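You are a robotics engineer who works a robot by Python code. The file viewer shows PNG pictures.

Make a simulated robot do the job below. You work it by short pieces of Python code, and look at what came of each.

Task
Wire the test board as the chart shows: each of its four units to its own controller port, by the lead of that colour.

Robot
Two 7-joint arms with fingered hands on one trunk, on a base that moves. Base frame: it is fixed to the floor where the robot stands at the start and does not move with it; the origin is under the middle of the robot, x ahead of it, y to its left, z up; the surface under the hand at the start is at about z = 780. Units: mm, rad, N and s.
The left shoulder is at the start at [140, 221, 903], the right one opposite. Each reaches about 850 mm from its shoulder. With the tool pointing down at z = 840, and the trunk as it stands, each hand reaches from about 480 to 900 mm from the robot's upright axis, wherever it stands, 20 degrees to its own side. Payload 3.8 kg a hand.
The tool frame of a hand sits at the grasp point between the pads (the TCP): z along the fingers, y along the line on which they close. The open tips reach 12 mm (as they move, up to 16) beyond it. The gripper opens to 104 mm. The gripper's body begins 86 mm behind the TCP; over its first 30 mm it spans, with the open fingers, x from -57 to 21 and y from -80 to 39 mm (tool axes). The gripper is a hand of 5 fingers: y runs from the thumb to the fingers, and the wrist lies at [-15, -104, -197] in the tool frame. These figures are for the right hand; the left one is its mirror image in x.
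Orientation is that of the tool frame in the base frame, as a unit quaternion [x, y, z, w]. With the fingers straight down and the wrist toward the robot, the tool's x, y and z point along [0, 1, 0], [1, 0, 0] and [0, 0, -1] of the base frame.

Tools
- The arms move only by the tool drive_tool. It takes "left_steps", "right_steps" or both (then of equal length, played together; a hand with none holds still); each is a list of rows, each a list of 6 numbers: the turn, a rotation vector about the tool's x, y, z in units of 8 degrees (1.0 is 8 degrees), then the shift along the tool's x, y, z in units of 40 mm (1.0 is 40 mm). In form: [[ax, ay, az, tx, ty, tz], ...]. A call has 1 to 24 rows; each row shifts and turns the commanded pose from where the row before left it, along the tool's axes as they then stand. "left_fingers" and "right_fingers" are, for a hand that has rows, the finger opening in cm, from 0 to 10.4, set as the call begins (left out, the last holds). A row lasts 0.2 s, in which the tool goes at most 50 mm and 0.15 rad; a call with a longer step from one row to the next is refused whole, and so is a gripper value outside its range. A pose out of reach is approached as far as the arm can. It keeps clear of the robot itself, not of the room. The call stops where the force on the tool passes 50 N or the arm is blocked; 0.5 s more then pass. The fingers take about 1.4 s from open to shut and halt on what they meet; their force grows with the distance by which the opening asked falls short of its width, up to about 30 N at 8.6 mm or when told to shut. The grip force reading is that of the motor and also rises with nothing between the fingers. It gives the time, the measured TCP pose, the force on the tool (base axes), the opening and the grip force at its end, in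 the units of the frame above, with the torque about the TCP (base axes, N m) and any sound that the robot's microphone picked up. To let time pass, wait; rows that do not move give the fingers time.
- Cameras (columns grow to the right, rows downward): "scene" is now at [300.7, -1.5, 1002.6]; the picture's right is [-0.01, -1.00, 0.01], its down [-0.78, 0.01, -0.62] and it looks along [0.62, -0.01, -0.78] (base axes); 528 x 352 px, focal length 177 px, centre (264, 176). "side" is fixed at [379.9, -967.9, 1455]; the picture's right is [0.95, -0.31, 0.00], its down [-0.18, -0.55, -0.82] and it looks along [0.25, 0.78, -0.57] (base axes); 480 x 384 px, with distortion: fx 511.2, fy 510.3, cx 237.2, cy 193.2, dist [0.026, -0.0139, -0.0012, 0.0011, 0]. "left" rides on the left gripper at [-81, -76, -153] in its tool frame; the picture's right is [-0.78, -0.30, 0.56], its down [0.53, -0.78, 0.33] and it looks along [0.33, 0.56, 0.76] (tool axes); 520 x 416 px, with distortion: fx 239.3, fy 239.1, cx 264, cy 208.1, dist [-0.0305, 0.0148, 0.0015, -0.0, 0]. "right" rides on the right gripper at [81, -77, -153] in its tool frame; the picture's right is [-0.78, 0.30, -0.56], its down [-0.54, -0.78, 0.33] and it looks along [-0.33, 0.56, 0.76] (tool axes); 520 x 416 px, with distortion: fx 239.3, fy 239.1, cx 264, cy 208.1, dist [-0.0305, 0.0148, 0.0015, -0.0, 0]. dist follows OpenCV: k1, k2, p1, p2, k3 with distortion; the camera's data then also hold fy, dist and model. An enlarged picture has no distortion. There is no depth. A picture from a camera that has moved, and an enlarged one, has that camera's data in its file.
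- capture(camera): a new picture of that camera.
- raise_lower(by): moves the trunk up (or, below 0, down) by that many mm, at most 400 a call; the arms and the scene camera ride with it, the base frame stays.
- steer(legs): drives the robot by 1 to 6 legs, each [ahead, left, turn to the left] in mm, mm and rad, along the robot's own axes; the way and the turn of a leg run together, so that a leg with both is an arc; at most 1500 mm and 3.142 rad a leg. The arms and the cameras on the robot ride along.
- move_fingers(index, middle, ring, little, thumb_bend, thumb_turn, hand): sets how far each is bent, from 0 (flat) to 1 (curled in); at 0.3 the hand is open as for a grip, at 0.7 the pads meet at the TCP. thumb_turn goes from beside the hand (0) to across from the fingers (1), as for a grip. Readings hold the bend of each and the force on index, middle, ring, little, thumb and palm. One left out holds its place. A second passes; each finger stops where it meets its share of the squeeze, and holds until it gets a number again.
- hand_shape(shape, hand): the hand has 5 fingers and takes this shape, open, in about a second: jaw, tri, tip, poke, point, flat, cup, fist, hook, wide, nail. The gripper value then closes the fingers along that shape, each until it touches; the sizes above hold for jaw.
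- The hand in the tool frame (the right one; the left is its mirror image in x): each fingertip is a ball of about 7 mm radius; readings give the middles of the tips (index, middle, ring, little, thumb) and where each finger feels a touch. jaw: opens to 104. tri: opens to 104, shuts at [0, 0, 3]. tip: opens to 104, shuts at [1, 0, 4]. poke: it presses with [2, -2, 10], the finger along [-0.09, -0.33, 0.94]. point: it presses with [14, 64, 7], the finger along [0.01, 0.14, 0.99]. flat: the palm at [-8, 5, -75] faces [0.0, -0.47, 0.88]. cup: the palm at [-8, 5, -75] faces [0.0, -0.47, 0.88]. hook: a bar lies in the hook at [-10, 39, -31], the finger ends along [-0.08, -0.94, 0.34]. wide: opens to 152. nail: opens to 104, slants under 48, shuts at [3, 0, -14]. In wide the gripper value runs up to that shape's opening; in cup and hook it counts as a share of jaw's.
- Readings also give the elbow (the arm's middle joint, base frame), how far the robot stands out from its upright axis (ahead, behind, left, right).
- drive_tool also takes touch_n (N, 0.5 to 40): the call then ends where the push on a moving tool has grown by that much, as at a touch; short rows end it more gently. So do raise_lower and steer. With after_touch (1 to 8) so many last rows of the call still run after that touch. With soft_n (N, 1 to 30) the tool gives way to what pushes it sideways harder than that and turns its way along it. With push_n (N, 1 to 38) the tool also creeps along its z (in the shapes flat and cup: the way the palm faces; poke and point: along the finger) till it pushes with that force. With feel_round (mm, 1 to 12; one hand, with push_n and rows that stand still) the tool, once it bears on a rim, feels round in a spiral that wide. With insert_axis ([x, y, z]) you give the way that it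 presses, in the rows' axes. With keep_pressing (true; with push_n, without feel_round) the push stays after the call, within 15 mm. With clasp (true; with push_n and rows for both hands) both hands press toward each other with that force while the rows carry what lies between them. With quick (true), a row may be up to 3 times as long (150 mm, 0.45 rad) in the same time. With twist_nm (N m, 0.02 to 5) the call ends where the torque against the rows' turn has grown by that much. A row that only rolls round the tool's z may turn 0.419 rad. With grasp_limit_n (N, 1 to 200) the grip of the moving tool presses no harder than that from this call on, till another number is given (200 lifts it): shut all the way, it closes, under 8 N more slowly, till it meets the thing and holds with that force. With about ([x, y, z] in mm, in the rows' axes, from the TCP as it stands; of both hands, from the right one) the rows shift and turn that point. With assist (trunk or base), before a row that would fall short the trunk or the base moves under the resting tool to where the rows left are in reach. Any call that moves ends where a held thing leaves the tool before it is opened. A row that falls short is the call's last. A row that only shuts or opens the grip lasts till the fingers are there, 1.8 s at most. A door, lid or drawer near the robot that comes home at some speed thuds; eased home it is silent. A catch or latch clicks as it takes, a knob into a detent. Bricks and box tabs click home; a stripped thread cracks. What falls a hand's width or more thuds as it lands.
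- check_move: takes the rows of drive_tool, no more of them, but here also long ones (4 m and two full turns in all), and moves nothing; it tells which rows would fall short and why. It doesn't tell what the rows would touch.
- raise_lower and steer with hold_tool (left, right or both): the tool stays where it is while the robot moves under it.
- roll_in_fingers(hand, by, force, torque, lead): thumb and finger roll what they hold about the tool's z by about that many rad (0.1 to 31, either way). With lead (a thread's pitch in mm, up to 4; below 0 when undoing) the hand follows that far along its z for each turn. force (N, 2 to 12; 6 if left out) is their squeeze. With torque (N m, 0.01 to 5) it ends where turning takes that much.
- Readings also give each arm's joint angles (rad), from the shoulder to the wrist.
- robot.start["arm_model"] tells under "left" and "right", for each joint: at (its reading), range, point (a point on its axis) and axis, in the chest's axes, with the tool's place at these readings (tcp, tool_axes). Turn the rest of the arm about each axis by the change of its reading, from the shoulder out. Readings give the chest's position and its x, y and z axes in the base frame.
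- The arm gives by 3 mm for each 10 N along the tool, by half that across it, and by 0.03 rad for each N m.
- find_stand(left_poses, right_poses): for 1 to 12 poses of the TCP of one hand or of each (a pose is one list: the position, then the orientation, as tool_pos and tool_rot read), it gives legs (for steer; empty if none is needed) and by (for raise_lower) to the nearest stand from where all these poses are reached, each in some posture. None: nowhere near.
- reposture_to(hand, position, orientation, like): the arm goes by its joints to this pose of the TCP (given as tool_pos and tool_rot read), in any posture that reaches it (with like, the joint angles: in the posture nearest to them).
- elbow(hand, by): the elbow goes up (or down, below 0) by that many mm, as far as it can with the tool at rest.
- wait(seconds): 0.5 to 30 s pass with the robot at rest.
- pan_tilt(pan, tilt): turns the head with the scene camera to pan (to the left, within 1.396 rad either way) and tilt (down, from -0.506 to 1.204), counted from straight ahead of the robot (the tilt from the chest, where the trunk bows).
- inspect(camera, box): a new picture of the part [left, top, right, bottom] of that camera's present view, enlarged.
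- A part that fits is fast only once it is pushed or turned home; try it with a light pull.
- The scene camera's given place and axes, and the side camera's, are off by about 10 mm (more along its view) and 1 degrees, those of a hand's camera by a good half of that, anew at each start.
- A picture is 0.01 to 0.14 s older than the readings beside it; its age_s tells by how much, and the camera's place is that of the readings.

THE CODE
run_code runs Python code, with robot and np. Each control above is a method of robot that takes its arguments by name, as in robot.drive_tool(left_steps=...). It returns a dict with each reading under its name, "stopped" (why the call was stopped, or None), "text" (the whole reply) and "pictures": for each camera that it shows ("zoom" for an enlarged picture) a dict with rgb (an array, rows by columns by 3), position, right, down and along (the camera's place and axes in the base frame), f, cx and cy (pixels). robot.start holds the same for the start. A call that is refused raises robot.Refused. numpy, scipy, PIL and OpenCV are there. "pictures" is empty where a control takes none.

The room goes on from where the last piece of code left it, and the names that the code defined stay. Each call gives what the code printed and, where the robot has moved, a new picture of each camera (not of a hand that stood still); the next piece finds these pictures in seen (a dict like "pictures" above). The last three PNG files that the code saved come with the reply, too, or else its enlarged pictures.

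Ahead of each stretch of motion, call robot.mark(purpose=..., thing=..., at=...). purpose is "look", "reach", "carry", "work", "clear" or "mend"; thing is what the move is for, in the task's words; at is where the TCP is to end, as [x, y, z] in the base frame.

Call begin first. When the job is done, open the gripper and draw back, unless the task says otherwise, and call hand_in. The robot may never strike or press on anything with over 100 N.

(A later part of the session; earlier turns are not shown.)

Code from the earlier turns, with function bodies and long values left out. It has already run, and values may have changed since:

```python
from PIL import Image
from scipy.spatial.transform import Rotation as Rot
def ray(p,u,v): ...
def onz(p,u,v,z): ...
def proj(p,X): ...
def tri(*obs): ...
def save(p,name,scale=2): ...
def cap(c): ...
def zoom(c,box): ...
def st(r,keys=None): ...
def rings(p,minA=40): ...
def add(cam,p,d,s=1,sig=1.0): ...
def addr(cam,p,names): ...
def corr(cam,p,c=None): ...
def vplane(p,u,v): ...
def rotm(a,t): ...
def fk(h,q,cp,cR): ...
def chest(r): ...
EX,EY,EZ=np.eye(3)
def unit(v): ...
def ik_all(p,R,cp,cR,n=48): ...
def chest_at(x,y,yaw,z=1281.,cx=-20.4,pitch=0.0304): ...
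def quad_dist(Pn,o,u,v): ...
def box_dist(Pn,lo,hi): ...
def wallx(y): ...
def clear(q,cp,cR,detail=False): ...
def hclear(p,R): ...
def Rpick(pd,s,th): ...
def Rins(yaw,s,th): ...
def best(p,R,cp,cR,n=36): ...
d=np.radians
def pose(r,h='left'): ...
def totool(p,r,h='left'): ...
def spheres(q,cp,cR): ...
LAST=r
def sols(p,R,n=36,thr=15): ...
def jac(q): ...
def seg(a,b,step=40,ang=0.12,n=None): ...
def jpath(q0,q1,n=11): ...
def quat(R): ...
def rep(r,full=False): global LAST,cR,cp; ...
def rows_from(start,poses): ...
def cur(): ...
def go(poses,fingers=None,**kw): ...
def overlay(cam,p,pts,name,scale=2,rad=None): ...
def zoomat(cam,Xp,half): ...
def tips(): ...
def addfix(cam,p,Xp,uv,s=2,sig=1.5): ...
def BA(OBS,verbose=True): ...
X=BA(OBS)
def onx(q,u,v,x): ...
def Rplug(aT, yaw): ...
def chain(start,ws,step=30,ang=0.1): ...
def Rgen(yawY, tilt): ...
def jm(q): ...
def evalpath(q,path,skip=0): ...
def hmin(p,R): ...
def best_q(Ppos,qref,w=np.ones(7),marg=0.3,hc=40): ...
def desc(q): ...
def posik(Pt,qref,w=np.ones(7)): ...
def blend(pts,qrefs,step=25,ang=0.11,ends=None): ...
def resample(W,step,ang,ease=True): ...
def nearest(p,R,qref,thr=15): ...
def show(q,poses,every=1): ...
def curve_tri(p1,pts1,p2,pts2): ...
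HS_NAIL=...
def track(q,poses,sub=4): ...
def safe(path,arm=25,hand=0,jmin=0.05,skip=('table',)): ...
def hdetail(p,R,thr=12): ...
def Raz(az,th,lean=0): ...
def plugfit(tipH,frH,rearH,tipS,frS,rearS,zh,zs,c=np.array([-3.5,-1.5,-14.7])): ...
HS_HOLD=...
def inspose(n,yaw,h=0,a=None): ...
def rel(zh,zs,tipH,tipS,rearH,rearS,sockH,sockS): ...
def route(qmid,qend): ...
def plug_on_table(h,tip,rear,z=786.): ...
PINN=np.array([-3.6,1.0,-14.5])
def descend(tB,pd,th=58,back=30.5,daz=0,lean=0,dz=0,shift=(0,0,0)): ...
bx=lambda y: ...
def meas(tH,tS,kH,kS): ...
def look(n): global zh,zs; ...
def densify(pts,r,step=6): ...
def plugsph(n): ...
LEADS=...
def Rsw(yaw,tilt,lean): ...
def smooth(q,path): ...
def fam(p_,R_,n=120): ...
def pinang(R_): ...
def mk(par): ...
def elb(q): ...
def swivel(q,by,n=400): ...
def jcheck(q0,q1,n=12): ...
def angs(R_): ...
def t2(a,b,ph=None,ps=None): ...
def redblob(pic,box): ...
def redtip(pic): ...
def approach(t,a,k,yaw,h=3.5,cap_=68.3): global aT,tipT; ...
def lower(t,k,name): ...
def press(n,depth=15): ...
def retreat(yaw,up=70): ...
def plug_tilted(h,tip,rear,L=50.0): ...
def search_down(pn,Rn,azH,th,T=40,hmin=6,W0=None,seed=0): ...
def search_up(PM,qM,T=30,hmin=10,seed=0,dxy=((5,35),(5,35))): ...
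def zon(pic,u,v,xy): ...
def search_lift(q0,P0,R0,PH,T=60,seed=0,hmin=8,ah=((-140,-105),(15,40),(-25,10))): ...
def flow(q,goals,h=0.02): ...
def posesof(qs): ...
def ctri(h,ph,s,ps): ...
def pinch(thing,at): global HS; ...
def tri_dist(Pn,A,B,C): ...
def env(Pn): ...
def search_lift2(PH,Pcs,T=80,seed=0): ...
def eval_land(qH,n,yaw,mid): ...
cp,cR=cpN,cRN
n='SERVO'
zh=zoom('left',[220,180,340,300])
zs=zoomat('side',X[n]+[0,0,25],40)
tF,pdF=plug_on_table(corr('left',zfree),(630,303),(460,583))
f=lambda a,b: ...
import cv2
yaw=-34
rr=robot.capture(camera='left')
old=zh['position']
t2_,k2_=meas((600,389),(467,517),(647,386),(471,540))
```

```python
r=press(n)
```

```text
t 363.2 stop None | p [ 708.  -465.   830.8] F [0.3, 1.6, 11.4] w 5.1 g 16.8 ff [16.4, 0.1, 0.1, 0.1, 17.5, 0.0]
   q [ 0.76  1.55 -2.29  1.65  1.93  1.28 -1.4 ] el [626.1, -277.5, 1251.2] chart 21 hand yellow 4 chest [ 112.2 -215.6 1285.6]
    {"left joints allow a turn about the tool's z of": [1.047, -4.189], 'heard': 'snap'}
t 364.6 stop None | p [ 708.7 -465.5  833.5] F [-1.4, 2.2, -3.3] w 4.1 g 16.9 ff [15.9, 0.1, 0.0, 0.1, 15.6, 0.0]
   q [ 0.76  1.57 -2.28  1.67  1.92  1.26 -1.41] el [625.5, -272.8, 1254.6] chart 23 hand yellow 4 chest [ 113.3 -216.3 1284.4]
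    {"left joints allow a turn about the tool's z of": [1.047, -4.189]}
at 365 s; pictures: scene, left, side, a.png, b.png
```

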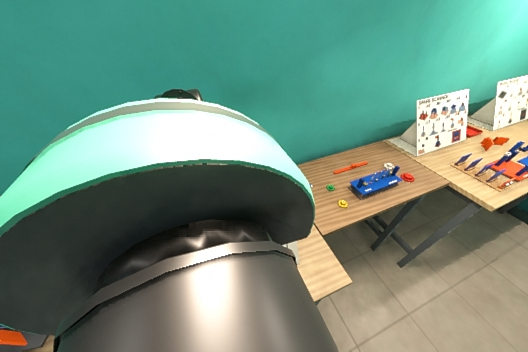

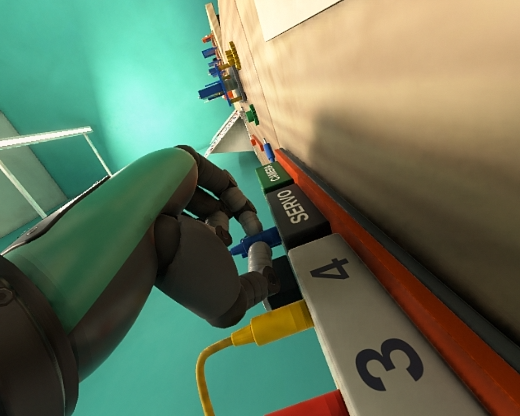

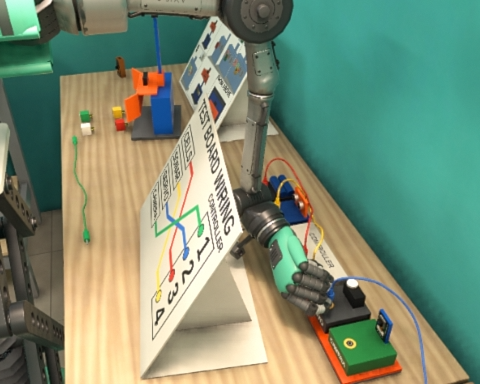

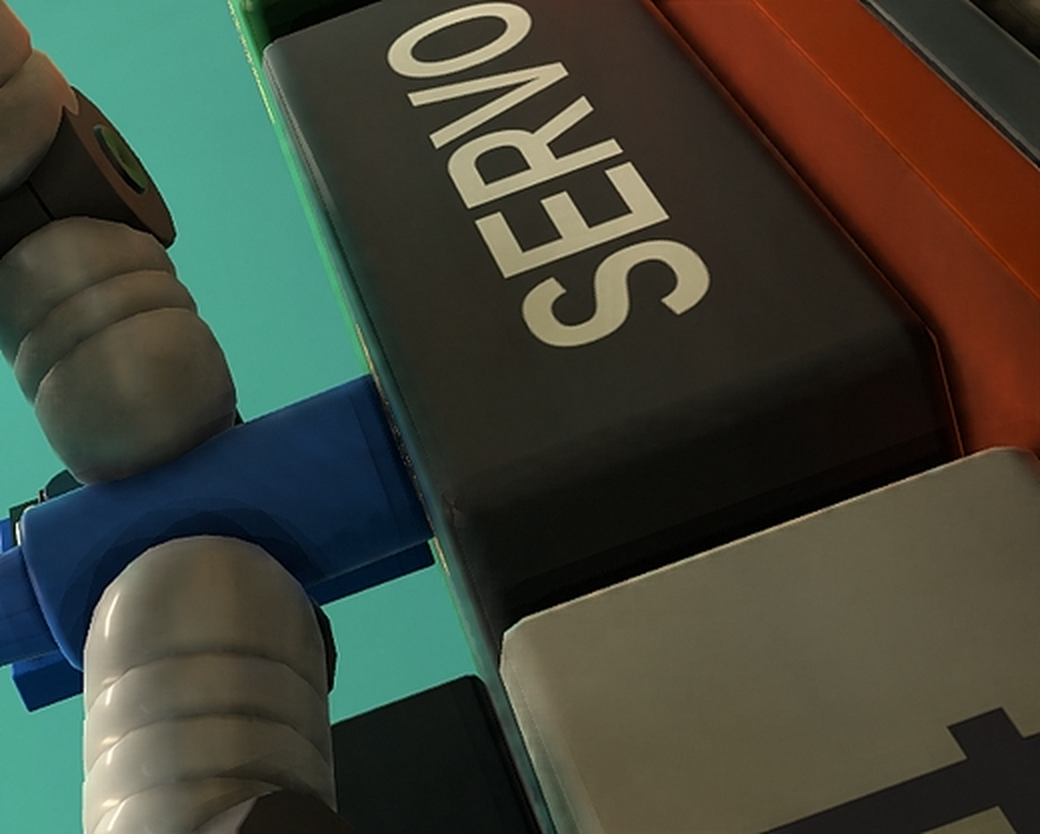

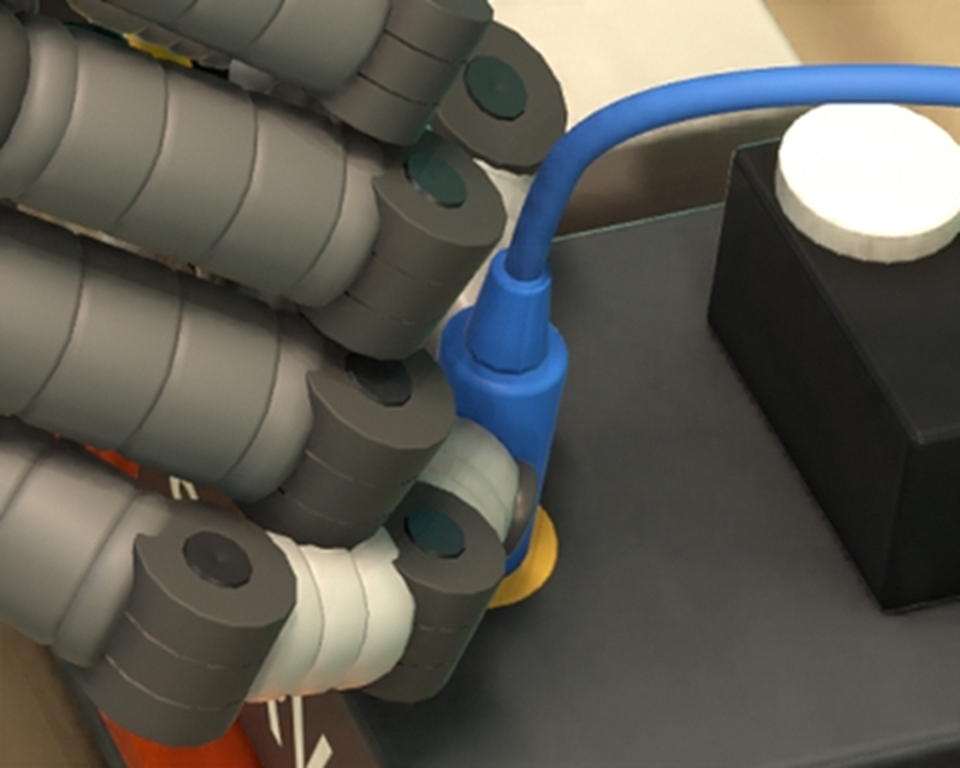

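```python
print('top',zon(corr('side',zs),521,270,X[n]))
p,R=cur();print(np.c_[HS_HOLD,HS_NAIL][:40] if len(HS_HOLD)==len(HS_NAIL) else (HS_HOLD,HS_NAIL))
HS=HS_NAIL;print(hdetail(p,R,10))
for w in retreat(yaw): print(w[0].round(),{k_:v for k_,v in hclear(*w).items() if v<25})
HS=HS_HOLD
save(zoom('side',[290,230,480,384]),'/tmp/a.png');save(zoom('left',[230,110,310,190]),'/tmp/b.png')
```

```text
top [ 700.97 -457.57  855.8 ]
[[  15.  -104.  -197.    48.    15.  -104.  -197.    48. ]
 [  15.   -71.  -153.    46.    15.   -71.  -153.    46. ]
 [  15.   -35.  -118.    32.    15.   -35.  -118.    32. ]
 [  -8.    33.   -80.    10.    -8.    33.   -80.    10. ]
 [  10.    32.   -78.    10.    10.    32.   -78.    10. ]
 [  40.    25.   -82.    12.    40.    25.   -82.    12. ]
 [ -87.6  -88.  -168.    26.   -87.6  -88.  -168.    26. ]
 [  -3.   -33.   -78.    15.    -3.   -33.   -78.    15. ]
 [  -2.   -44.   -56.    11.    -2.   -45.   -56.    11. ]
 [  -2.   -40.   -38.     9.    -2.   -42.   -38.     9. ]
 [  -2.   -35.   -21.     9.    -2.   -38.   -21.     9. ]
 [  -3.    45.   -34.     9.    -3.    51.   -36.     9. ]
 [  -3.    30.   -16.     8.    -3.    36.   -16.     8. ]
 [  10.    30.   -27.     9.    10.    34.   -27.     9. ]
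 [  26.    28.   -35.     9.    26.    31.   -35.     9. ]
 [  42.    22.   -45.     9.    42.    25.   -45.     9. ]
 [  42.     0.   -45.     8.    42.     0.   -45.     8. ]]
[('board', [-2.0, -38.0, -21.0], 9), ('board', [-3.0, 36.0, -16.0], 8), ('yellow', [-2.0, -45.0, -56.0], 3)]
[ 705. -462.  838.] {'table': 15, 'board': 12, 'yellow': 4}
[ 702. -459.  842.] {'table': 19, 'board': 17, 'yellow': 7}
[ 701. -458.  848.] {'board': 23, 'yellow': 7}
[ 700. -456.  854.] {'yellow': 8}
[ 700. -455.  860.] {'yellow': 8}
[ 699. -454.  866.] {'yellow': 9}
[ 701. -455.  872.] {'chart': 24, 'yellow': 13}
[ 703. -456.  878.] {'chart': 23, 'yellow': 17}
[ 705. -458.  884.] {'chart': 21, 'yellow': 22}
[ 707. -459.  891.] {'chart': 20}
[ 709. -460.  897.] {'chart': 19}
[ 711. -461.  904.] {'chart': 18}
at 365 s; pictures: a.png, b.png
```

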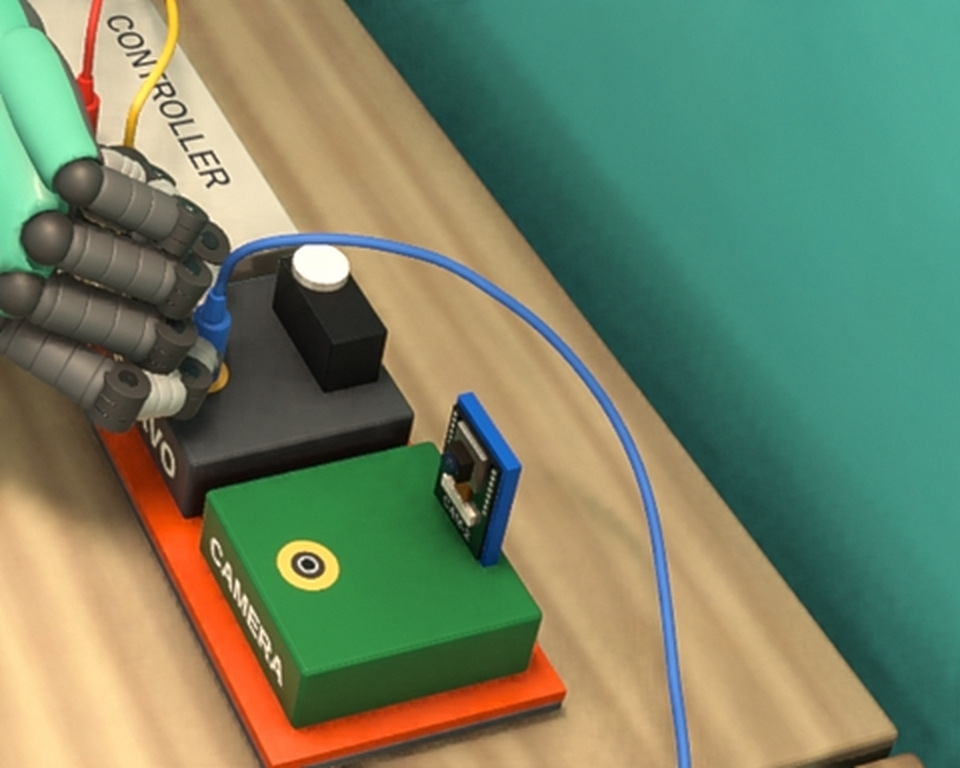

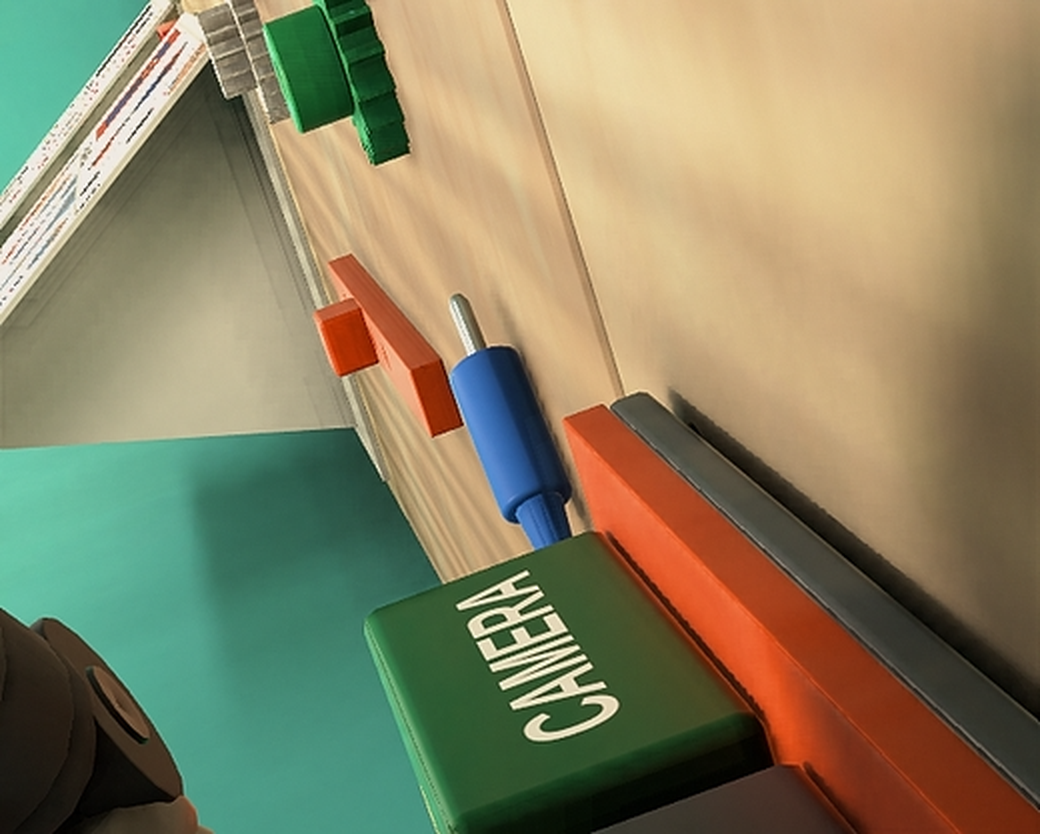

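```python
s=corr('side',cap('side'))
HS=HS_NAIL
LEADS['blue']=np.r_[plugsph('SERVO'),densify([[699,-457,857],[706,-459,873],[730,-465,876],[765,-485,864],[790,-525,838],[788,-580,805],[760,-645,784],[713,-699,785]],2)]
print(env(np.array([[700,-500,900.]])).keys())
im=np.array(Image.fromarray(s['rgb']).resize((960,768),Image.LANCZOS))
for x in LEADS['blue']: cv2.circle(im,tuple(np.int32(2*proj(s,x[:3]))),1,(255,0,0),-1)
Image.fromarray(im[400:,500:]).resize((920,736)).save('/tmp/a.png')
azH=-148;th=59
Rn=Raz(d(azH),d(th),0);g=tF-pdF*30.7;g[2]=790;pn=g-Rn@PINN;print(pn,hclear(pn,Rn))
for q0 in ([0.6,2.0,-1.6,1.6,1.0,0.7,0.7],[0,1.8,-1.2,1.3,1.0,0.5,0.7],[-0.3,1.6,-1,1.0,0.5,0.3,1.2],[0.3,1.6,-1.6,1.1,0.5,0.3,1.0]):
    qq=track(posik(pn,np.array(q0)),[(pn,Rn)],20)[-1];print(qq,round(jm(qq),2),int(clear(qq,cp,cR)),elb(qq).round(),np.linalg.norm(fk('left',qq,cp,cR)[0]-pn).round(1))
```

```text
dict_keys(['chart', 'gusset', 'wall', 'table', 'board', 'parts', 'chart2', 'scanner', 'yellow', 'red', 'bat', 'blue'])
[ 693.29 -711.73  775.72] {'chart': 166, 'gusset': 189, 'wall': 85, 'table': 2, 'board': 35, 'parts': 11, 'chart2': 689, 'scanner': 751, 'yellow': 142, 'red': 179, 'bat': 367, 'blue': 2}
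[ 0.94  1.03 -2.09  0.61  0.76  0.53  1.93] 0.47 44 [ 567. -396. 1166.] 0.0
[ 0.84  1.05 -1.86  0.61  0.55  0.5   2.  ] 0.57 39 [ 569. -387. 1161.] 0.0
[ 0.73  1.06 -1.58  0.61  0.28  0.48  2.1 ] 0.57 32 [ 570. -377. 1154.] 0.0
[ 0.84  1.05 -1.85  0.61  0.53  0.5   2.  ] 0.57 39 [ 569. -386. 1161.] 0.0
at 365 s; pictures: a.png
```

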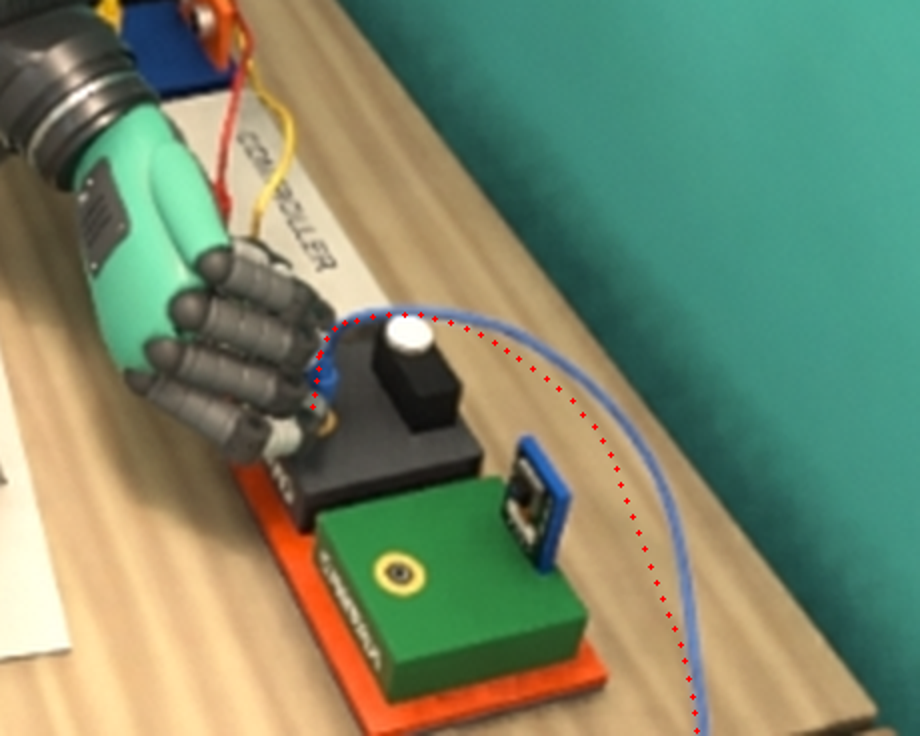

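```python
def outpath(yaw,pn,Rn,qn,rng):
    p,R=cur();p=p+[0,0,-1];q=np.array(LAST['left_joint angles']);e=np.array([np.cos(d(yaw)),np.sin(d(yaw)),0])
    dy=rng.uniform(-16,-6);W=chain((p,R),[(p-e*6+[0,1,8],R),(p-e*8+[1,3,30],rotm(EZ,d(-1))@R),(p+[rng.uniform(8,22),rng.uniform(-8,2),66],rotm(EZ,d(dy))@R)],step=8)
    q3=track(q,W)[-1]
    Pm=np.array([rng.uniform(725,755),rng.uniform(-540,-500),rng.uniform(940,985)]);Pk=np.array([rng.uniform(700,725),rng.uniform(-670,-630),rng.uniform(890,940)])
    u=rng.uniform(0.3,0.5);qm=posik(Pm,q3*(1-u)+qn*u+rng.normal(0,0.08,7));u=rng.uniform(0.7,0.9);qk=posik(Pk,q3*(1-u)+qn*u+rng.normal(0,0.06,7))
    Pp=pn+[0,0,45];qp=track(qn,seg((pn,Rn),(Pp,Rn),10))[-1]
    pts=np.array([W[-1][0],Pm,Pk,Pp]);s_=np.r_[0,np.cumsum(np.linalg.norm(np.diff(pts,axis=0),axis=1))]
    B=blend(pts,[q3,qm,qk,qp],step=8,ang=0.04,ends=(W[-1][1],Rn))
    return resample([(p,R)]+W,12,0.08,ease=False)+resample([W[-1]]+B,26,0.115,ease=False)
import time
rng=np.random.default_rng(0);res=[];t0=time.time();q=np.array(LAST['left_joint angles']);qn=track(posik(pn,np.array([0.6,2.0,-1.6,1.6,1.0,0.7,0.7])),[(pn,Rn)],20)[-1]
while time.time()-t0<70:
    path=outpath(yaw,pn,Rn,qn,rng);dn=seg(path[-1],(pn,Rn),9)
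    hc=min(min(v for k_,v in hclear(*w).items() if k_ not in('table',)) for w in path[7:])
    m,qs=smooth(q,path+dn);ca=[clear(x,cp,cR) for x in qs[:len(path)+len(dn)]] if len(qs)==len(path)+len(dn) else [clear(x,cp,cR) for x in qs]
    res.append(dict(m=round(m,2),j=round(min(jm(x) for x in qs),2),arm=int(min(ca)),arm2=int(min(ca[8:])),hand=hc,n=len(path),q=qs[-1],path=path))
print(len(res));res.sort(key=lambda x:x['m']+0.01*x['n']-0.01*min(x['hand'],25)-0.01*min(x['arm2'],30))
for x in res[:10]: print({k_:v for k_,v in x.items() if k_!='path'})
```

```text
96
{'m': np.float64(0.15), 'j': np.float64(0.28), 'arm': 15, 'arm2': 42, 'hand': 37, 'n': 29, 'q': array([ 0.9 ,  1.04, -1.99,  0.61,  0.67,  0.51,  1.96])}
{'m': np.float64(0.16), 'j': np.float64(0.28), 'arm': 15, 'arm2': 40, 'hand': 39, 'n': 28, 'q': array([ 0.86,  1.05, -1.89,  0.61,  0.58,  0.5 ,  1.99])}
{'m': np.float64(0.16), 'j': np.float64(0.28), 'arm': 15, 'arm2': 41, 'hand': 25, 'n': 29, 'q': array([ 0.87,  1.05, -1.93,  0.61,  0.62,  0.51,  1.97])}
{'m': np.float64(0.15), 'j': np.float64(0.28), 'arm': 16, 'arm2': 39, 'hand': 28, 'n': 30, 'q': array([ 0.84,  1.05, -1.84,  0.61,  0.53,  0.5 ,  2.01])}
{'m': np.float64(0.15), 'j': np.float64(0.28), 'arm': 16, 'arm2': 41, 'hand': 39, 'n': 30, 'q': array([ 0.87,  1.05, -1.93,  0.61,  0.62,  0.51,  1.98])}
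{'m': np.float64(0.16), 'j': np.float64(0.28), 'arm': 15, 'arm2': 40, 'hand': 36, 'n': 29, 'q': array([ 0.86,  1.05, -1.9 ,  0.61,  0.59,  0.5 ,  1.99])}
{'m': np.float64(0.16), 'j': np.float64(0.28), 'arm': 15, 'arm2': 40, 'hand': 40, 'n': 29, 'q': array([ 0.85,  1.05, -1.88,  0.61,  0.57,  0.5 ,  1.99])}
{'m': np.float64(0.16), 'j': np.float64(0.28), 'arm': 15, 'arm2': 38, 'hand': 39, 'n': 29, 'q': array([ 0.82,  1.05, -1.8 ,  0.61,  0.49,  0.49,  2.02])}
{'m': np.float64(0.16), 'j': np.float64(0.28), 'arm': 15, 'arm2': 42, 'hand': 31, 'n': 29, 'q': array([ 0.89,  1.04, -1.98,  0.61,  0.66,  0.51,  1.96])}
{'m': np.float64(0.16), 'j': np.float64(0.28), 'arm': 15, 'arm2': 40, 'hand': 28, 'n': 29, 'q': array([ 0.86,  1.05, -1.89,  0.61,  0.58,  0.5 ,  1.99])}
at 365 s; pictures: none, as the robot has not moved
```

```python
path=res[0]['path'];p,R=cur()
for w in path[6::2]: print(w[0].round(),angs(w[1]))
safe(path,arm=14,hand=0,skip=('table','blue'))
robot.mark(purpose='clear',thing="blue lead's first plug in SERVO",at=[float(v) for v in path[6][0]])
r=go([(p+[0,0,-1.5],R)]*2,fingers=2.4)
r=go(path[:7])
if not r['stopped']:
    robot.mark(purpose='reach',thing="blue lead's second plug",at=[float(v) for v in pn])
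    r=go(path[7:23])
    zb=zoomat('left',tF-pdF*25,40);save(zb,'/tmp/a.png');save(zoomat('side',X['SERVO']+[0,0,20],40),'/tmp/b.png')
```

```text
[ 723. -466.  898.] (-228, 24, -1)
[ 729. -477.  912.] (-226, 29, -12)
[ 735. -490.  925.] (-223, 34, -23)
[ 740. -505.  937.] (-218, 38, -32)
[ 743. -523.  944.] (-210, 42, -39)
[ 741. -552.  943.] (-199, 45, -43)
[ 730. -593.  937.] (-187, 46, -44)
[ 716. -637.  927.] (-175, 47, -40)
[ 707. -666.  915.] (-165, 46, -32)
[ 701. -685.  892.] (-159, 48, -21)
[ 697. -701.  860.] (-154, 53, -9)
[ 693. -712.  821.] (-148, 59, 0)
check: rows 29 arm 16 hand 6 jm 0.43 err 0.0 q_end [ 1.09  1.23 -2.05  0.89  0.55  0.4   1.99]
t 366.2 stop None | p [ 707.  -463.9  833.4] F [0.5, -0.4, -0.3] w 23.4 g 0.1 ff [0.0, 0.1, 0.0, 0.1, 0.0, 0.0]
   q [ 0.76  1.57 -2.28  1.67  1.92  1.26 -1.41] el [625.5, -272.8, 1254.6] chart 22 hand yellow 4 chest [ 113.1 -216.3 1284.4]
    {"left joints allow a turn about the tool's z of": [1.047, -4.189]}
t 368.1 stop None | p [ 722.8 -466.6  897.9] F [-0.5, 0.1, -0.2] w 23.1 g 0.0 ff [0.0, 0.0, 0.0, 0.0, 0.1, 0.0]
   q [ 0.64  1.8  -2.08  1.68  1.49  1.15 -1.2 ] el [622.7, -235.0, 1311.6] chart 62 hand blue 31 chest [ 113.1 -216.3 1284.4]
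    {"left joints allow a turn about the tool's z of": [0.873, -2.443]}
t 371.7 stop None | p [ 706.7 -663.   915.5] F [0.0, -0.6, 0.7] w 23.1 g 0.1 ff [0.0, 0.0, 0.0, 0.1, 0.0, 0.0]
   q [ 0.71  1.48 -1.69  1.07  1.02  0.91  1.11] el [619.7, -302.6, 1242.8] wall 91 hand wall 58 chest [ 113.1 -216.7 1284.5]
    {"left joints allow a turn about the tool's z of": [0.524, -0.873]}
at 372 s; pictures: scene, left, side, a.png, b.png
```

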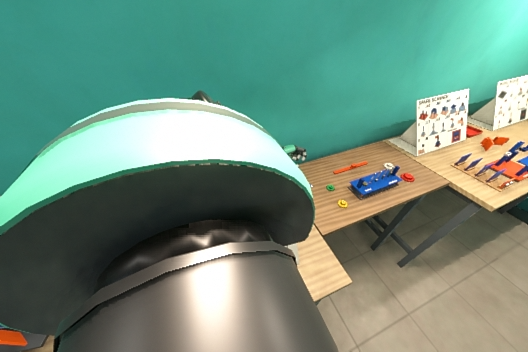

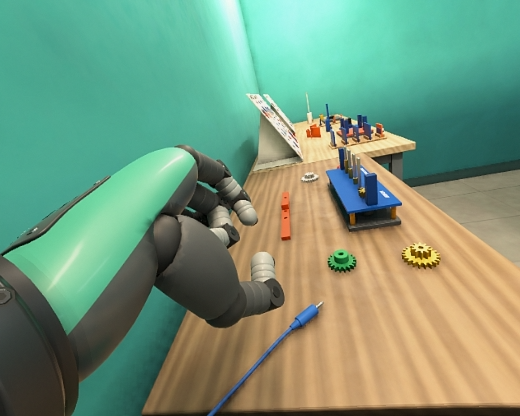

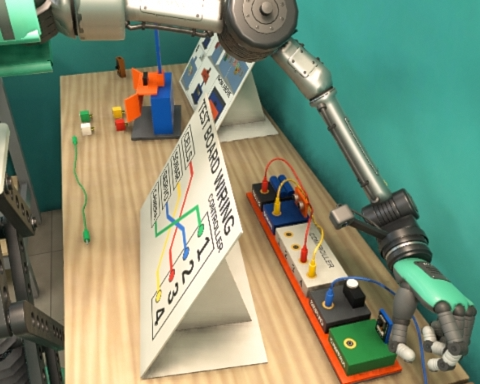

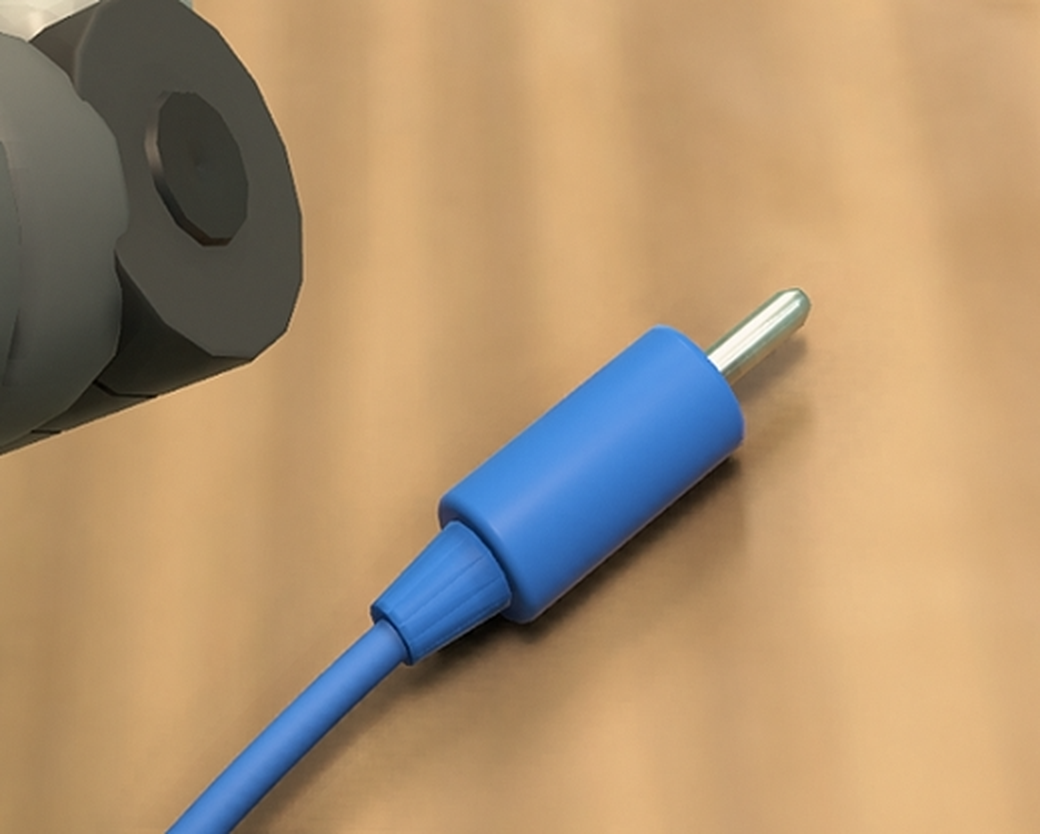

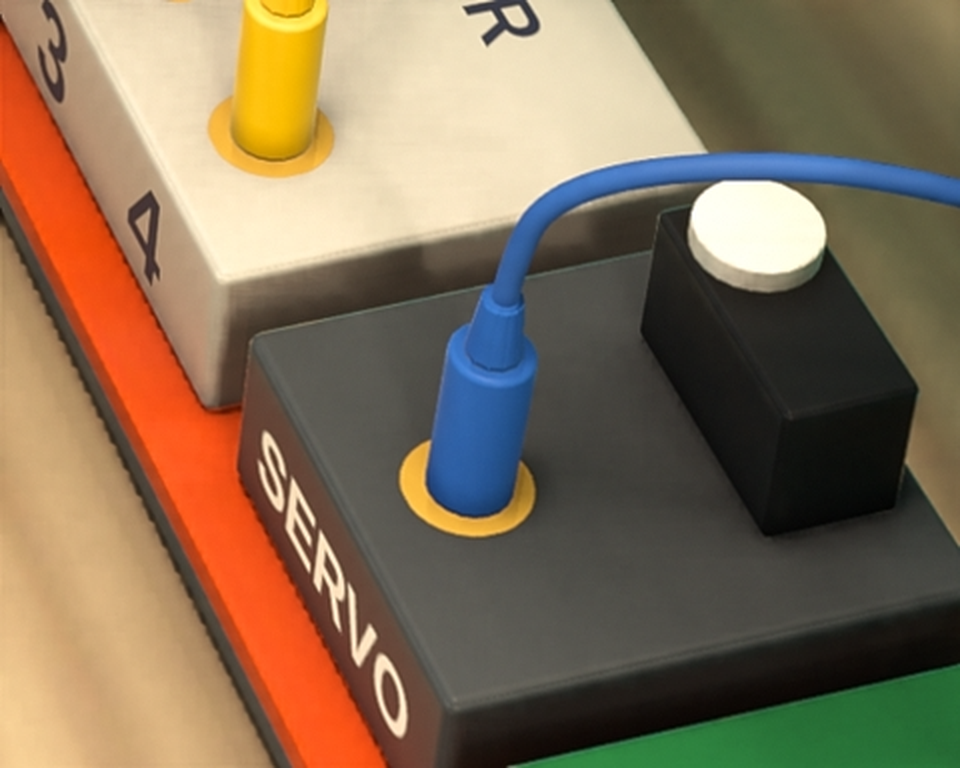

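```python
tF2,pdF2=plug_on_table(corr('left',zb),(806,295),(393,632));plug_tilted(corr('left',zb),(806,295),(393,632))
azP=np.degrees(np.arctan2(pdF2[1],pdF2[0]))
for daz in (0,-3,-5):
    Rn=Raz(d(azP+daz),d(59),0);g=tF2-pdF2*30.7;g[2]=790;pn=g-Rn@PINN;print(daz,pn,hdetail(pn,Rn,20))
```

```text
tip [ 665.78 -722.47  786.  ] len 49.6 az -143.1
tilt 1.0 err 0.0 tip [ 665.76 -722.68  785.76] rear [ 705.37 -692.13  786.64] az -142.4
0 [ 686.21 -705.85  775.72] [('table', [-2.0, -42.0, -38.0], 19), ('table', [-2.0, -38.0, -21.0], 5), ('table', [-3.0, 51.0, -36.0], 18), ('table', [-3.0, 36.0, -16.0], 2), ('table', [10.0, 34.0, -27.0], 4), ('table', [26.0, 31.0, -35.0], 2), ('table', [42.0, 25.0, -45.0], 3), ('table', [42.0, 0.0, -45.0], 4), ('parts', [15.0, -71.0, -153.0], 8), ('blue', [10.0, 34.0, -27.0], 14), ('blue', [26.0, 31.0, -35.0], 12), ('blue', [42.0, 25.0, -45.0], 9), ('blue', [42.0, 0.0, -45.0], 1)]
-3 [ 686.12 -705.63  775.72] [('table', [-2.0, -42.0, -38.0], 19), ('table', [-2.0, -38.0, -21.0], 5), ('table', [-3.0, 51.0, -36.0], 18), ('table', [-3.0, 36.0, -16.0], 2), ('table', [10.0, 34.0, -27.0], 4), ('table', [26.0, 31.0, -35.0], 2), ('table', [42.0, 25.0, -45.0], 3), ('table', [42.0, 0.0, -45.0], 4), ('parts', [15.0, -71.0, -153.0], 7), ('blue', [10.0, 34.0, -27.0], 15), ('blue', [26.0, 31.0, -35.0], 14), ('blue', [42.0, 25.0, -45.0], 12), ('blue', [42.0, 0.0, -45.0], 0)]
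-5 [ 686.06 -705.48  775.72] [('table', [-2.0, -42.0, -38.0], 19), ('table', [-2.0, -38.0, -21.0], 5), ('table', [-3.0, 51.0, -36.0], 18), ('table', [-3.0, 36.0, -16.0], 2), ('table', [10.0, 34.0, -27.0], 4), ('table', [26.0, 31.0, -35.0], 2), ('table', [42.0, 25.0, -45.0], 3), ('table', [42.0, 0.0, -45.0], 4), ('parts', [15.0, -71.0, -153.0], 7), ('blue', [10.0, 34.0, -27.0], 16), ('blue', [26.0, 31.0, -35.0], 15), ('blue', [42.0, 25.0, -45.0], 13), ('blue', [42.0, 0.0, -45.0], -1)]
at 372 s; pictures: none, as the robot has not moved
```

```python
Rn=Raz(d(azP-2),d(59),0);g=tF2-pdF2*30.7;g[2]=790;pn=g-Rn@PINN
old=path[-1];dR=Rot.from_matrix(Rn@old[1].T).as_rotvec();dp=pn+[0,0,40]-old[0];rest=path[23:]
pa=[(w[0]+dp*(i+1)/len(rest),Rot.from_rotvec(dR*(i+1)/len(rest)).as_matrix()@w[1]) for i,w in enumerate(rest)]
pa=resample([cur()]+pa,24,0.1)
safe(pa,arm=25,hand=5,skip=('table',))
robot.mark(purpose='reach',thing="blue lead's second plug",at=[float(v) for v in pn])
r=go(pa)
zb=zoomat('left',tF2-pdF2*25,45);save(zb,'/tmp/a.png');save(zoom('side',[360,270,480,384]),'/tmp/b.png')
```

```text
check: rows 9 arm 92 hand 39 jm 0.69 err 0.0 q_end [ 0.98  1.28 -1.87  0.99  0.55  0.3   1.94]
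t 374.0 stop None | p [ 687.4 -708.4  814. ] F [-0.4, 0.6, 0.0] w 23.1 g 0.1 ff [0.1, 0.0, 0.0, 0.0, 0.0, 0.1]
   q [ 1.01  1.25 -1.94  0.96  0.61  0.31  1.92] el [598.2, -364.1, 1213.9] chart 94 hand blue 37 chest [ 113.  -215.8 1287.8]
    {"left joints allow a turn about the tool's z of": [0.524, -0.349]}
at 374 s; pictures: scene, left, side, a.png, b.png
```

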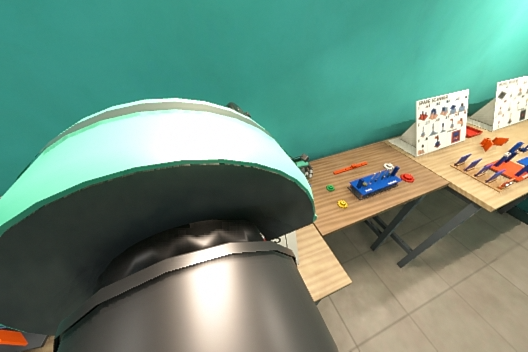

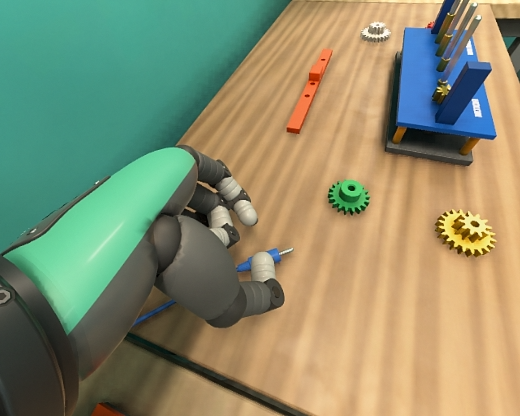

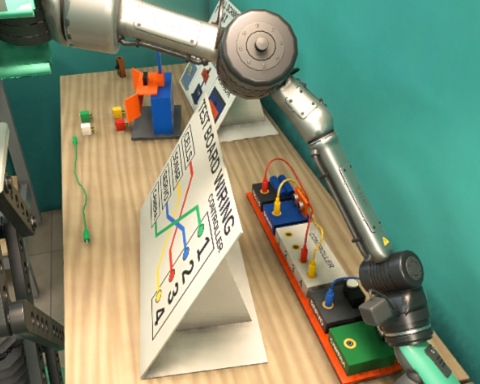

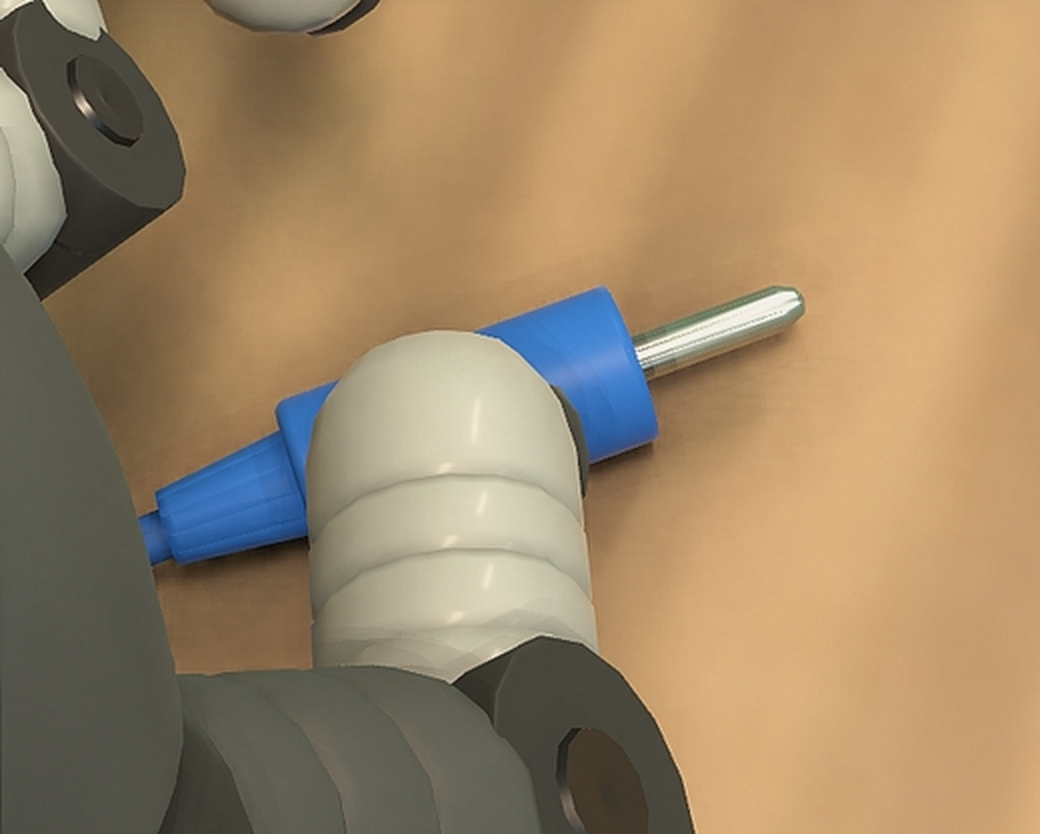

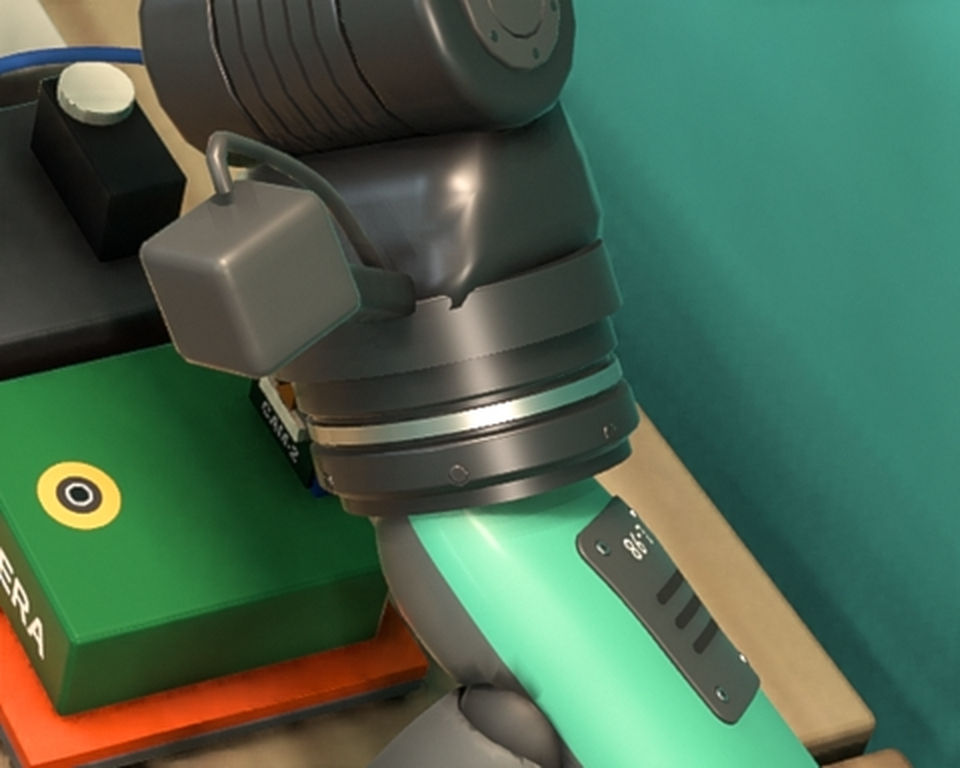

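```python
p,R=cur();print('cam in tool',R.T@(np.array(zb['position'])-p),R.T@np.array(zb['along']))
tF3,pdF3=plug_on_table(corr('left',zb),(805,299),(168,528));plug_tilted(corr('left',zb),(805,299),(168,528))
path=descend(tF3,pdF3,th=59,back=30.7,daz=-2.5);print(len(path),path[-1][0],{k_:v for k_,v in hclear(*path[-2]).items() if v<30})
```

```text
cam in tool [ -79.67  -77.1  -154.38] [0.33 0.56 0.76]
tip [ 667.57 -721.91  786.  ] len 49.7 az -143.4
tilt 5.0 err 0.0 tip [ 667.67 -722.43  784.82] rear [ 706.57 -691.34  789.18] az -141.4
8 [ 688.02 -705.23  771.72] {'table': 1, 'parts': 6, 'blue': -2}
at 374 s; pictures: none, as the robot has not moved
```

```python
path=descend(0.5*(tF3+tF2),pdF3,th=59,back=30.7,daz=-2.5)
r=go(path,touch_n=3)
save(zoom('left',[200,150,360,290]),'/tmp/a.png')
```

```text
t 376.7 stop stopped in row 8 (left hand): the force on the tool changed by as much as was asked; the commanded pose now lies on the row's line, as far along as the tool got | p [ 687.7 -706.1  775.1] F [-0.3, -0.3, 1.2] w 23.7 g 0.0 ff [0.0, 0.0, 0.0, 0.0, 0.9, 0.0]
   q [ 0.86  1.11 -1.88  0.75  0.7   0.41  1.86] el [579.1, -379.1, 1175.9] chart 55 hand blue -1 chest [ 112.8 -215.7 1287.8]
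    {"left joints allow a turn about the tool's z of": [0.175, -0.524], 'stopped in row 8 (left hand)': "the force on the tool changed by as much as was asked; the commanded pose now lies on the row's line, as far along as the tool got"}
at 377 s; pictures: scene, left, side, a.png
```

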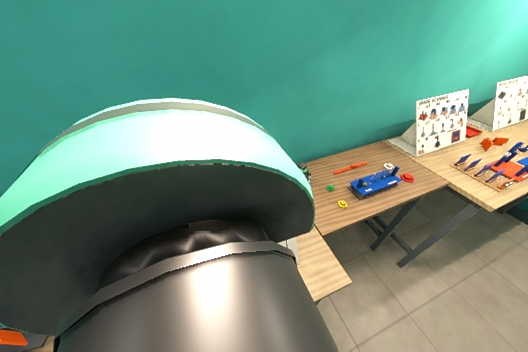

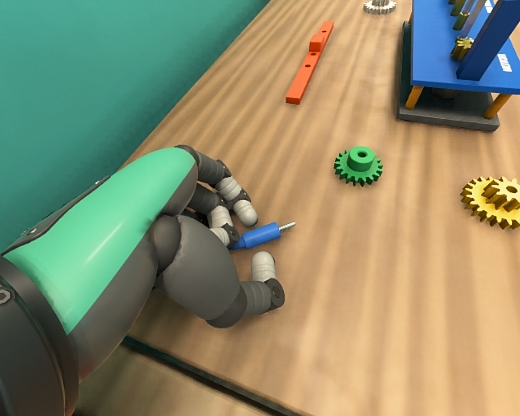

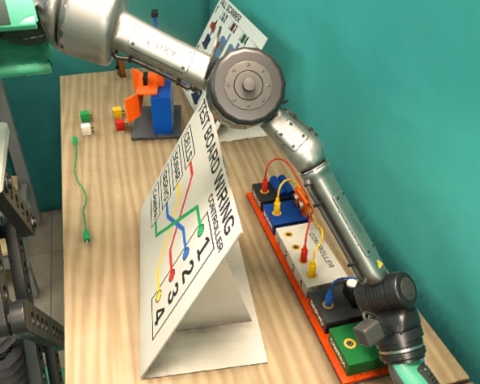

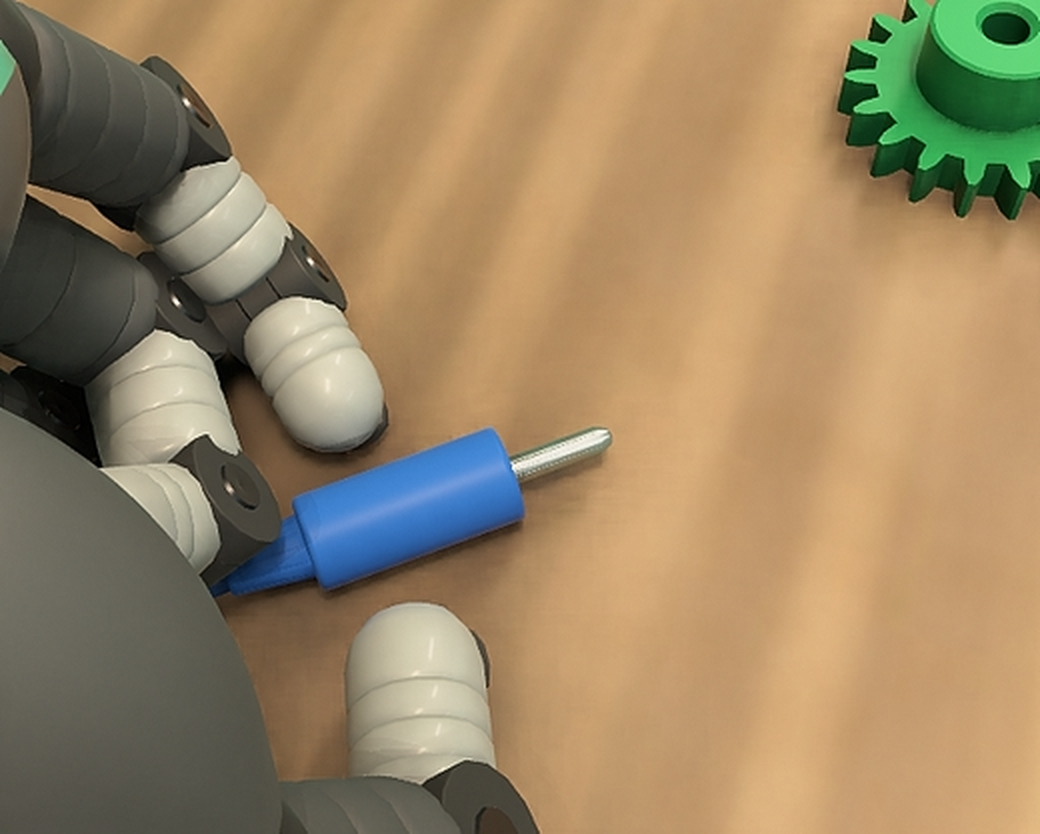

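```python
pinch("blue lead's second plug to port 2",[float(v) for v in inspose('p2',-46,25)[0]])
```

```text
t 379.5 stop None | p [ 688.3 -704.9  774. ] F [0.6, -0.1, 3.4] w 5.5 g 8.0 ff [8.7, 0.0, 0.0, 0.0, 7.4, 0.0]
   q [ 0.86  1.11 -1.88  0.74  0.7   0.41  1.85] el [577.0, -378.3, 1173.1] chart 54 hand blue -2 chest [ 112.7 -215.5 1287.8]
    {"left joints allow a turn about the tool's z of": [0.175, -0.524]}
t 380.5 stop None | p [ 687.4 -705.3  796.3] F [-0.2, 0.5, 0.3] w 5.9 g 3.5 ff [3.8, 0.1, 0.0, 0.1, 3.9, 0.0]
   q [ 0.93  1.2  -1.89  0.88  0.65  0.35  1.87] el [594.8, -368.7, 1197.7] chart 78 hand blue 20 chest [ 112.9 -215.8 1287.8]
    {"left joints allow a turn about the tool's z of": [0.349, -0.349]}
at 381 s; pictures: scene, left, side, c.png, a.png
```

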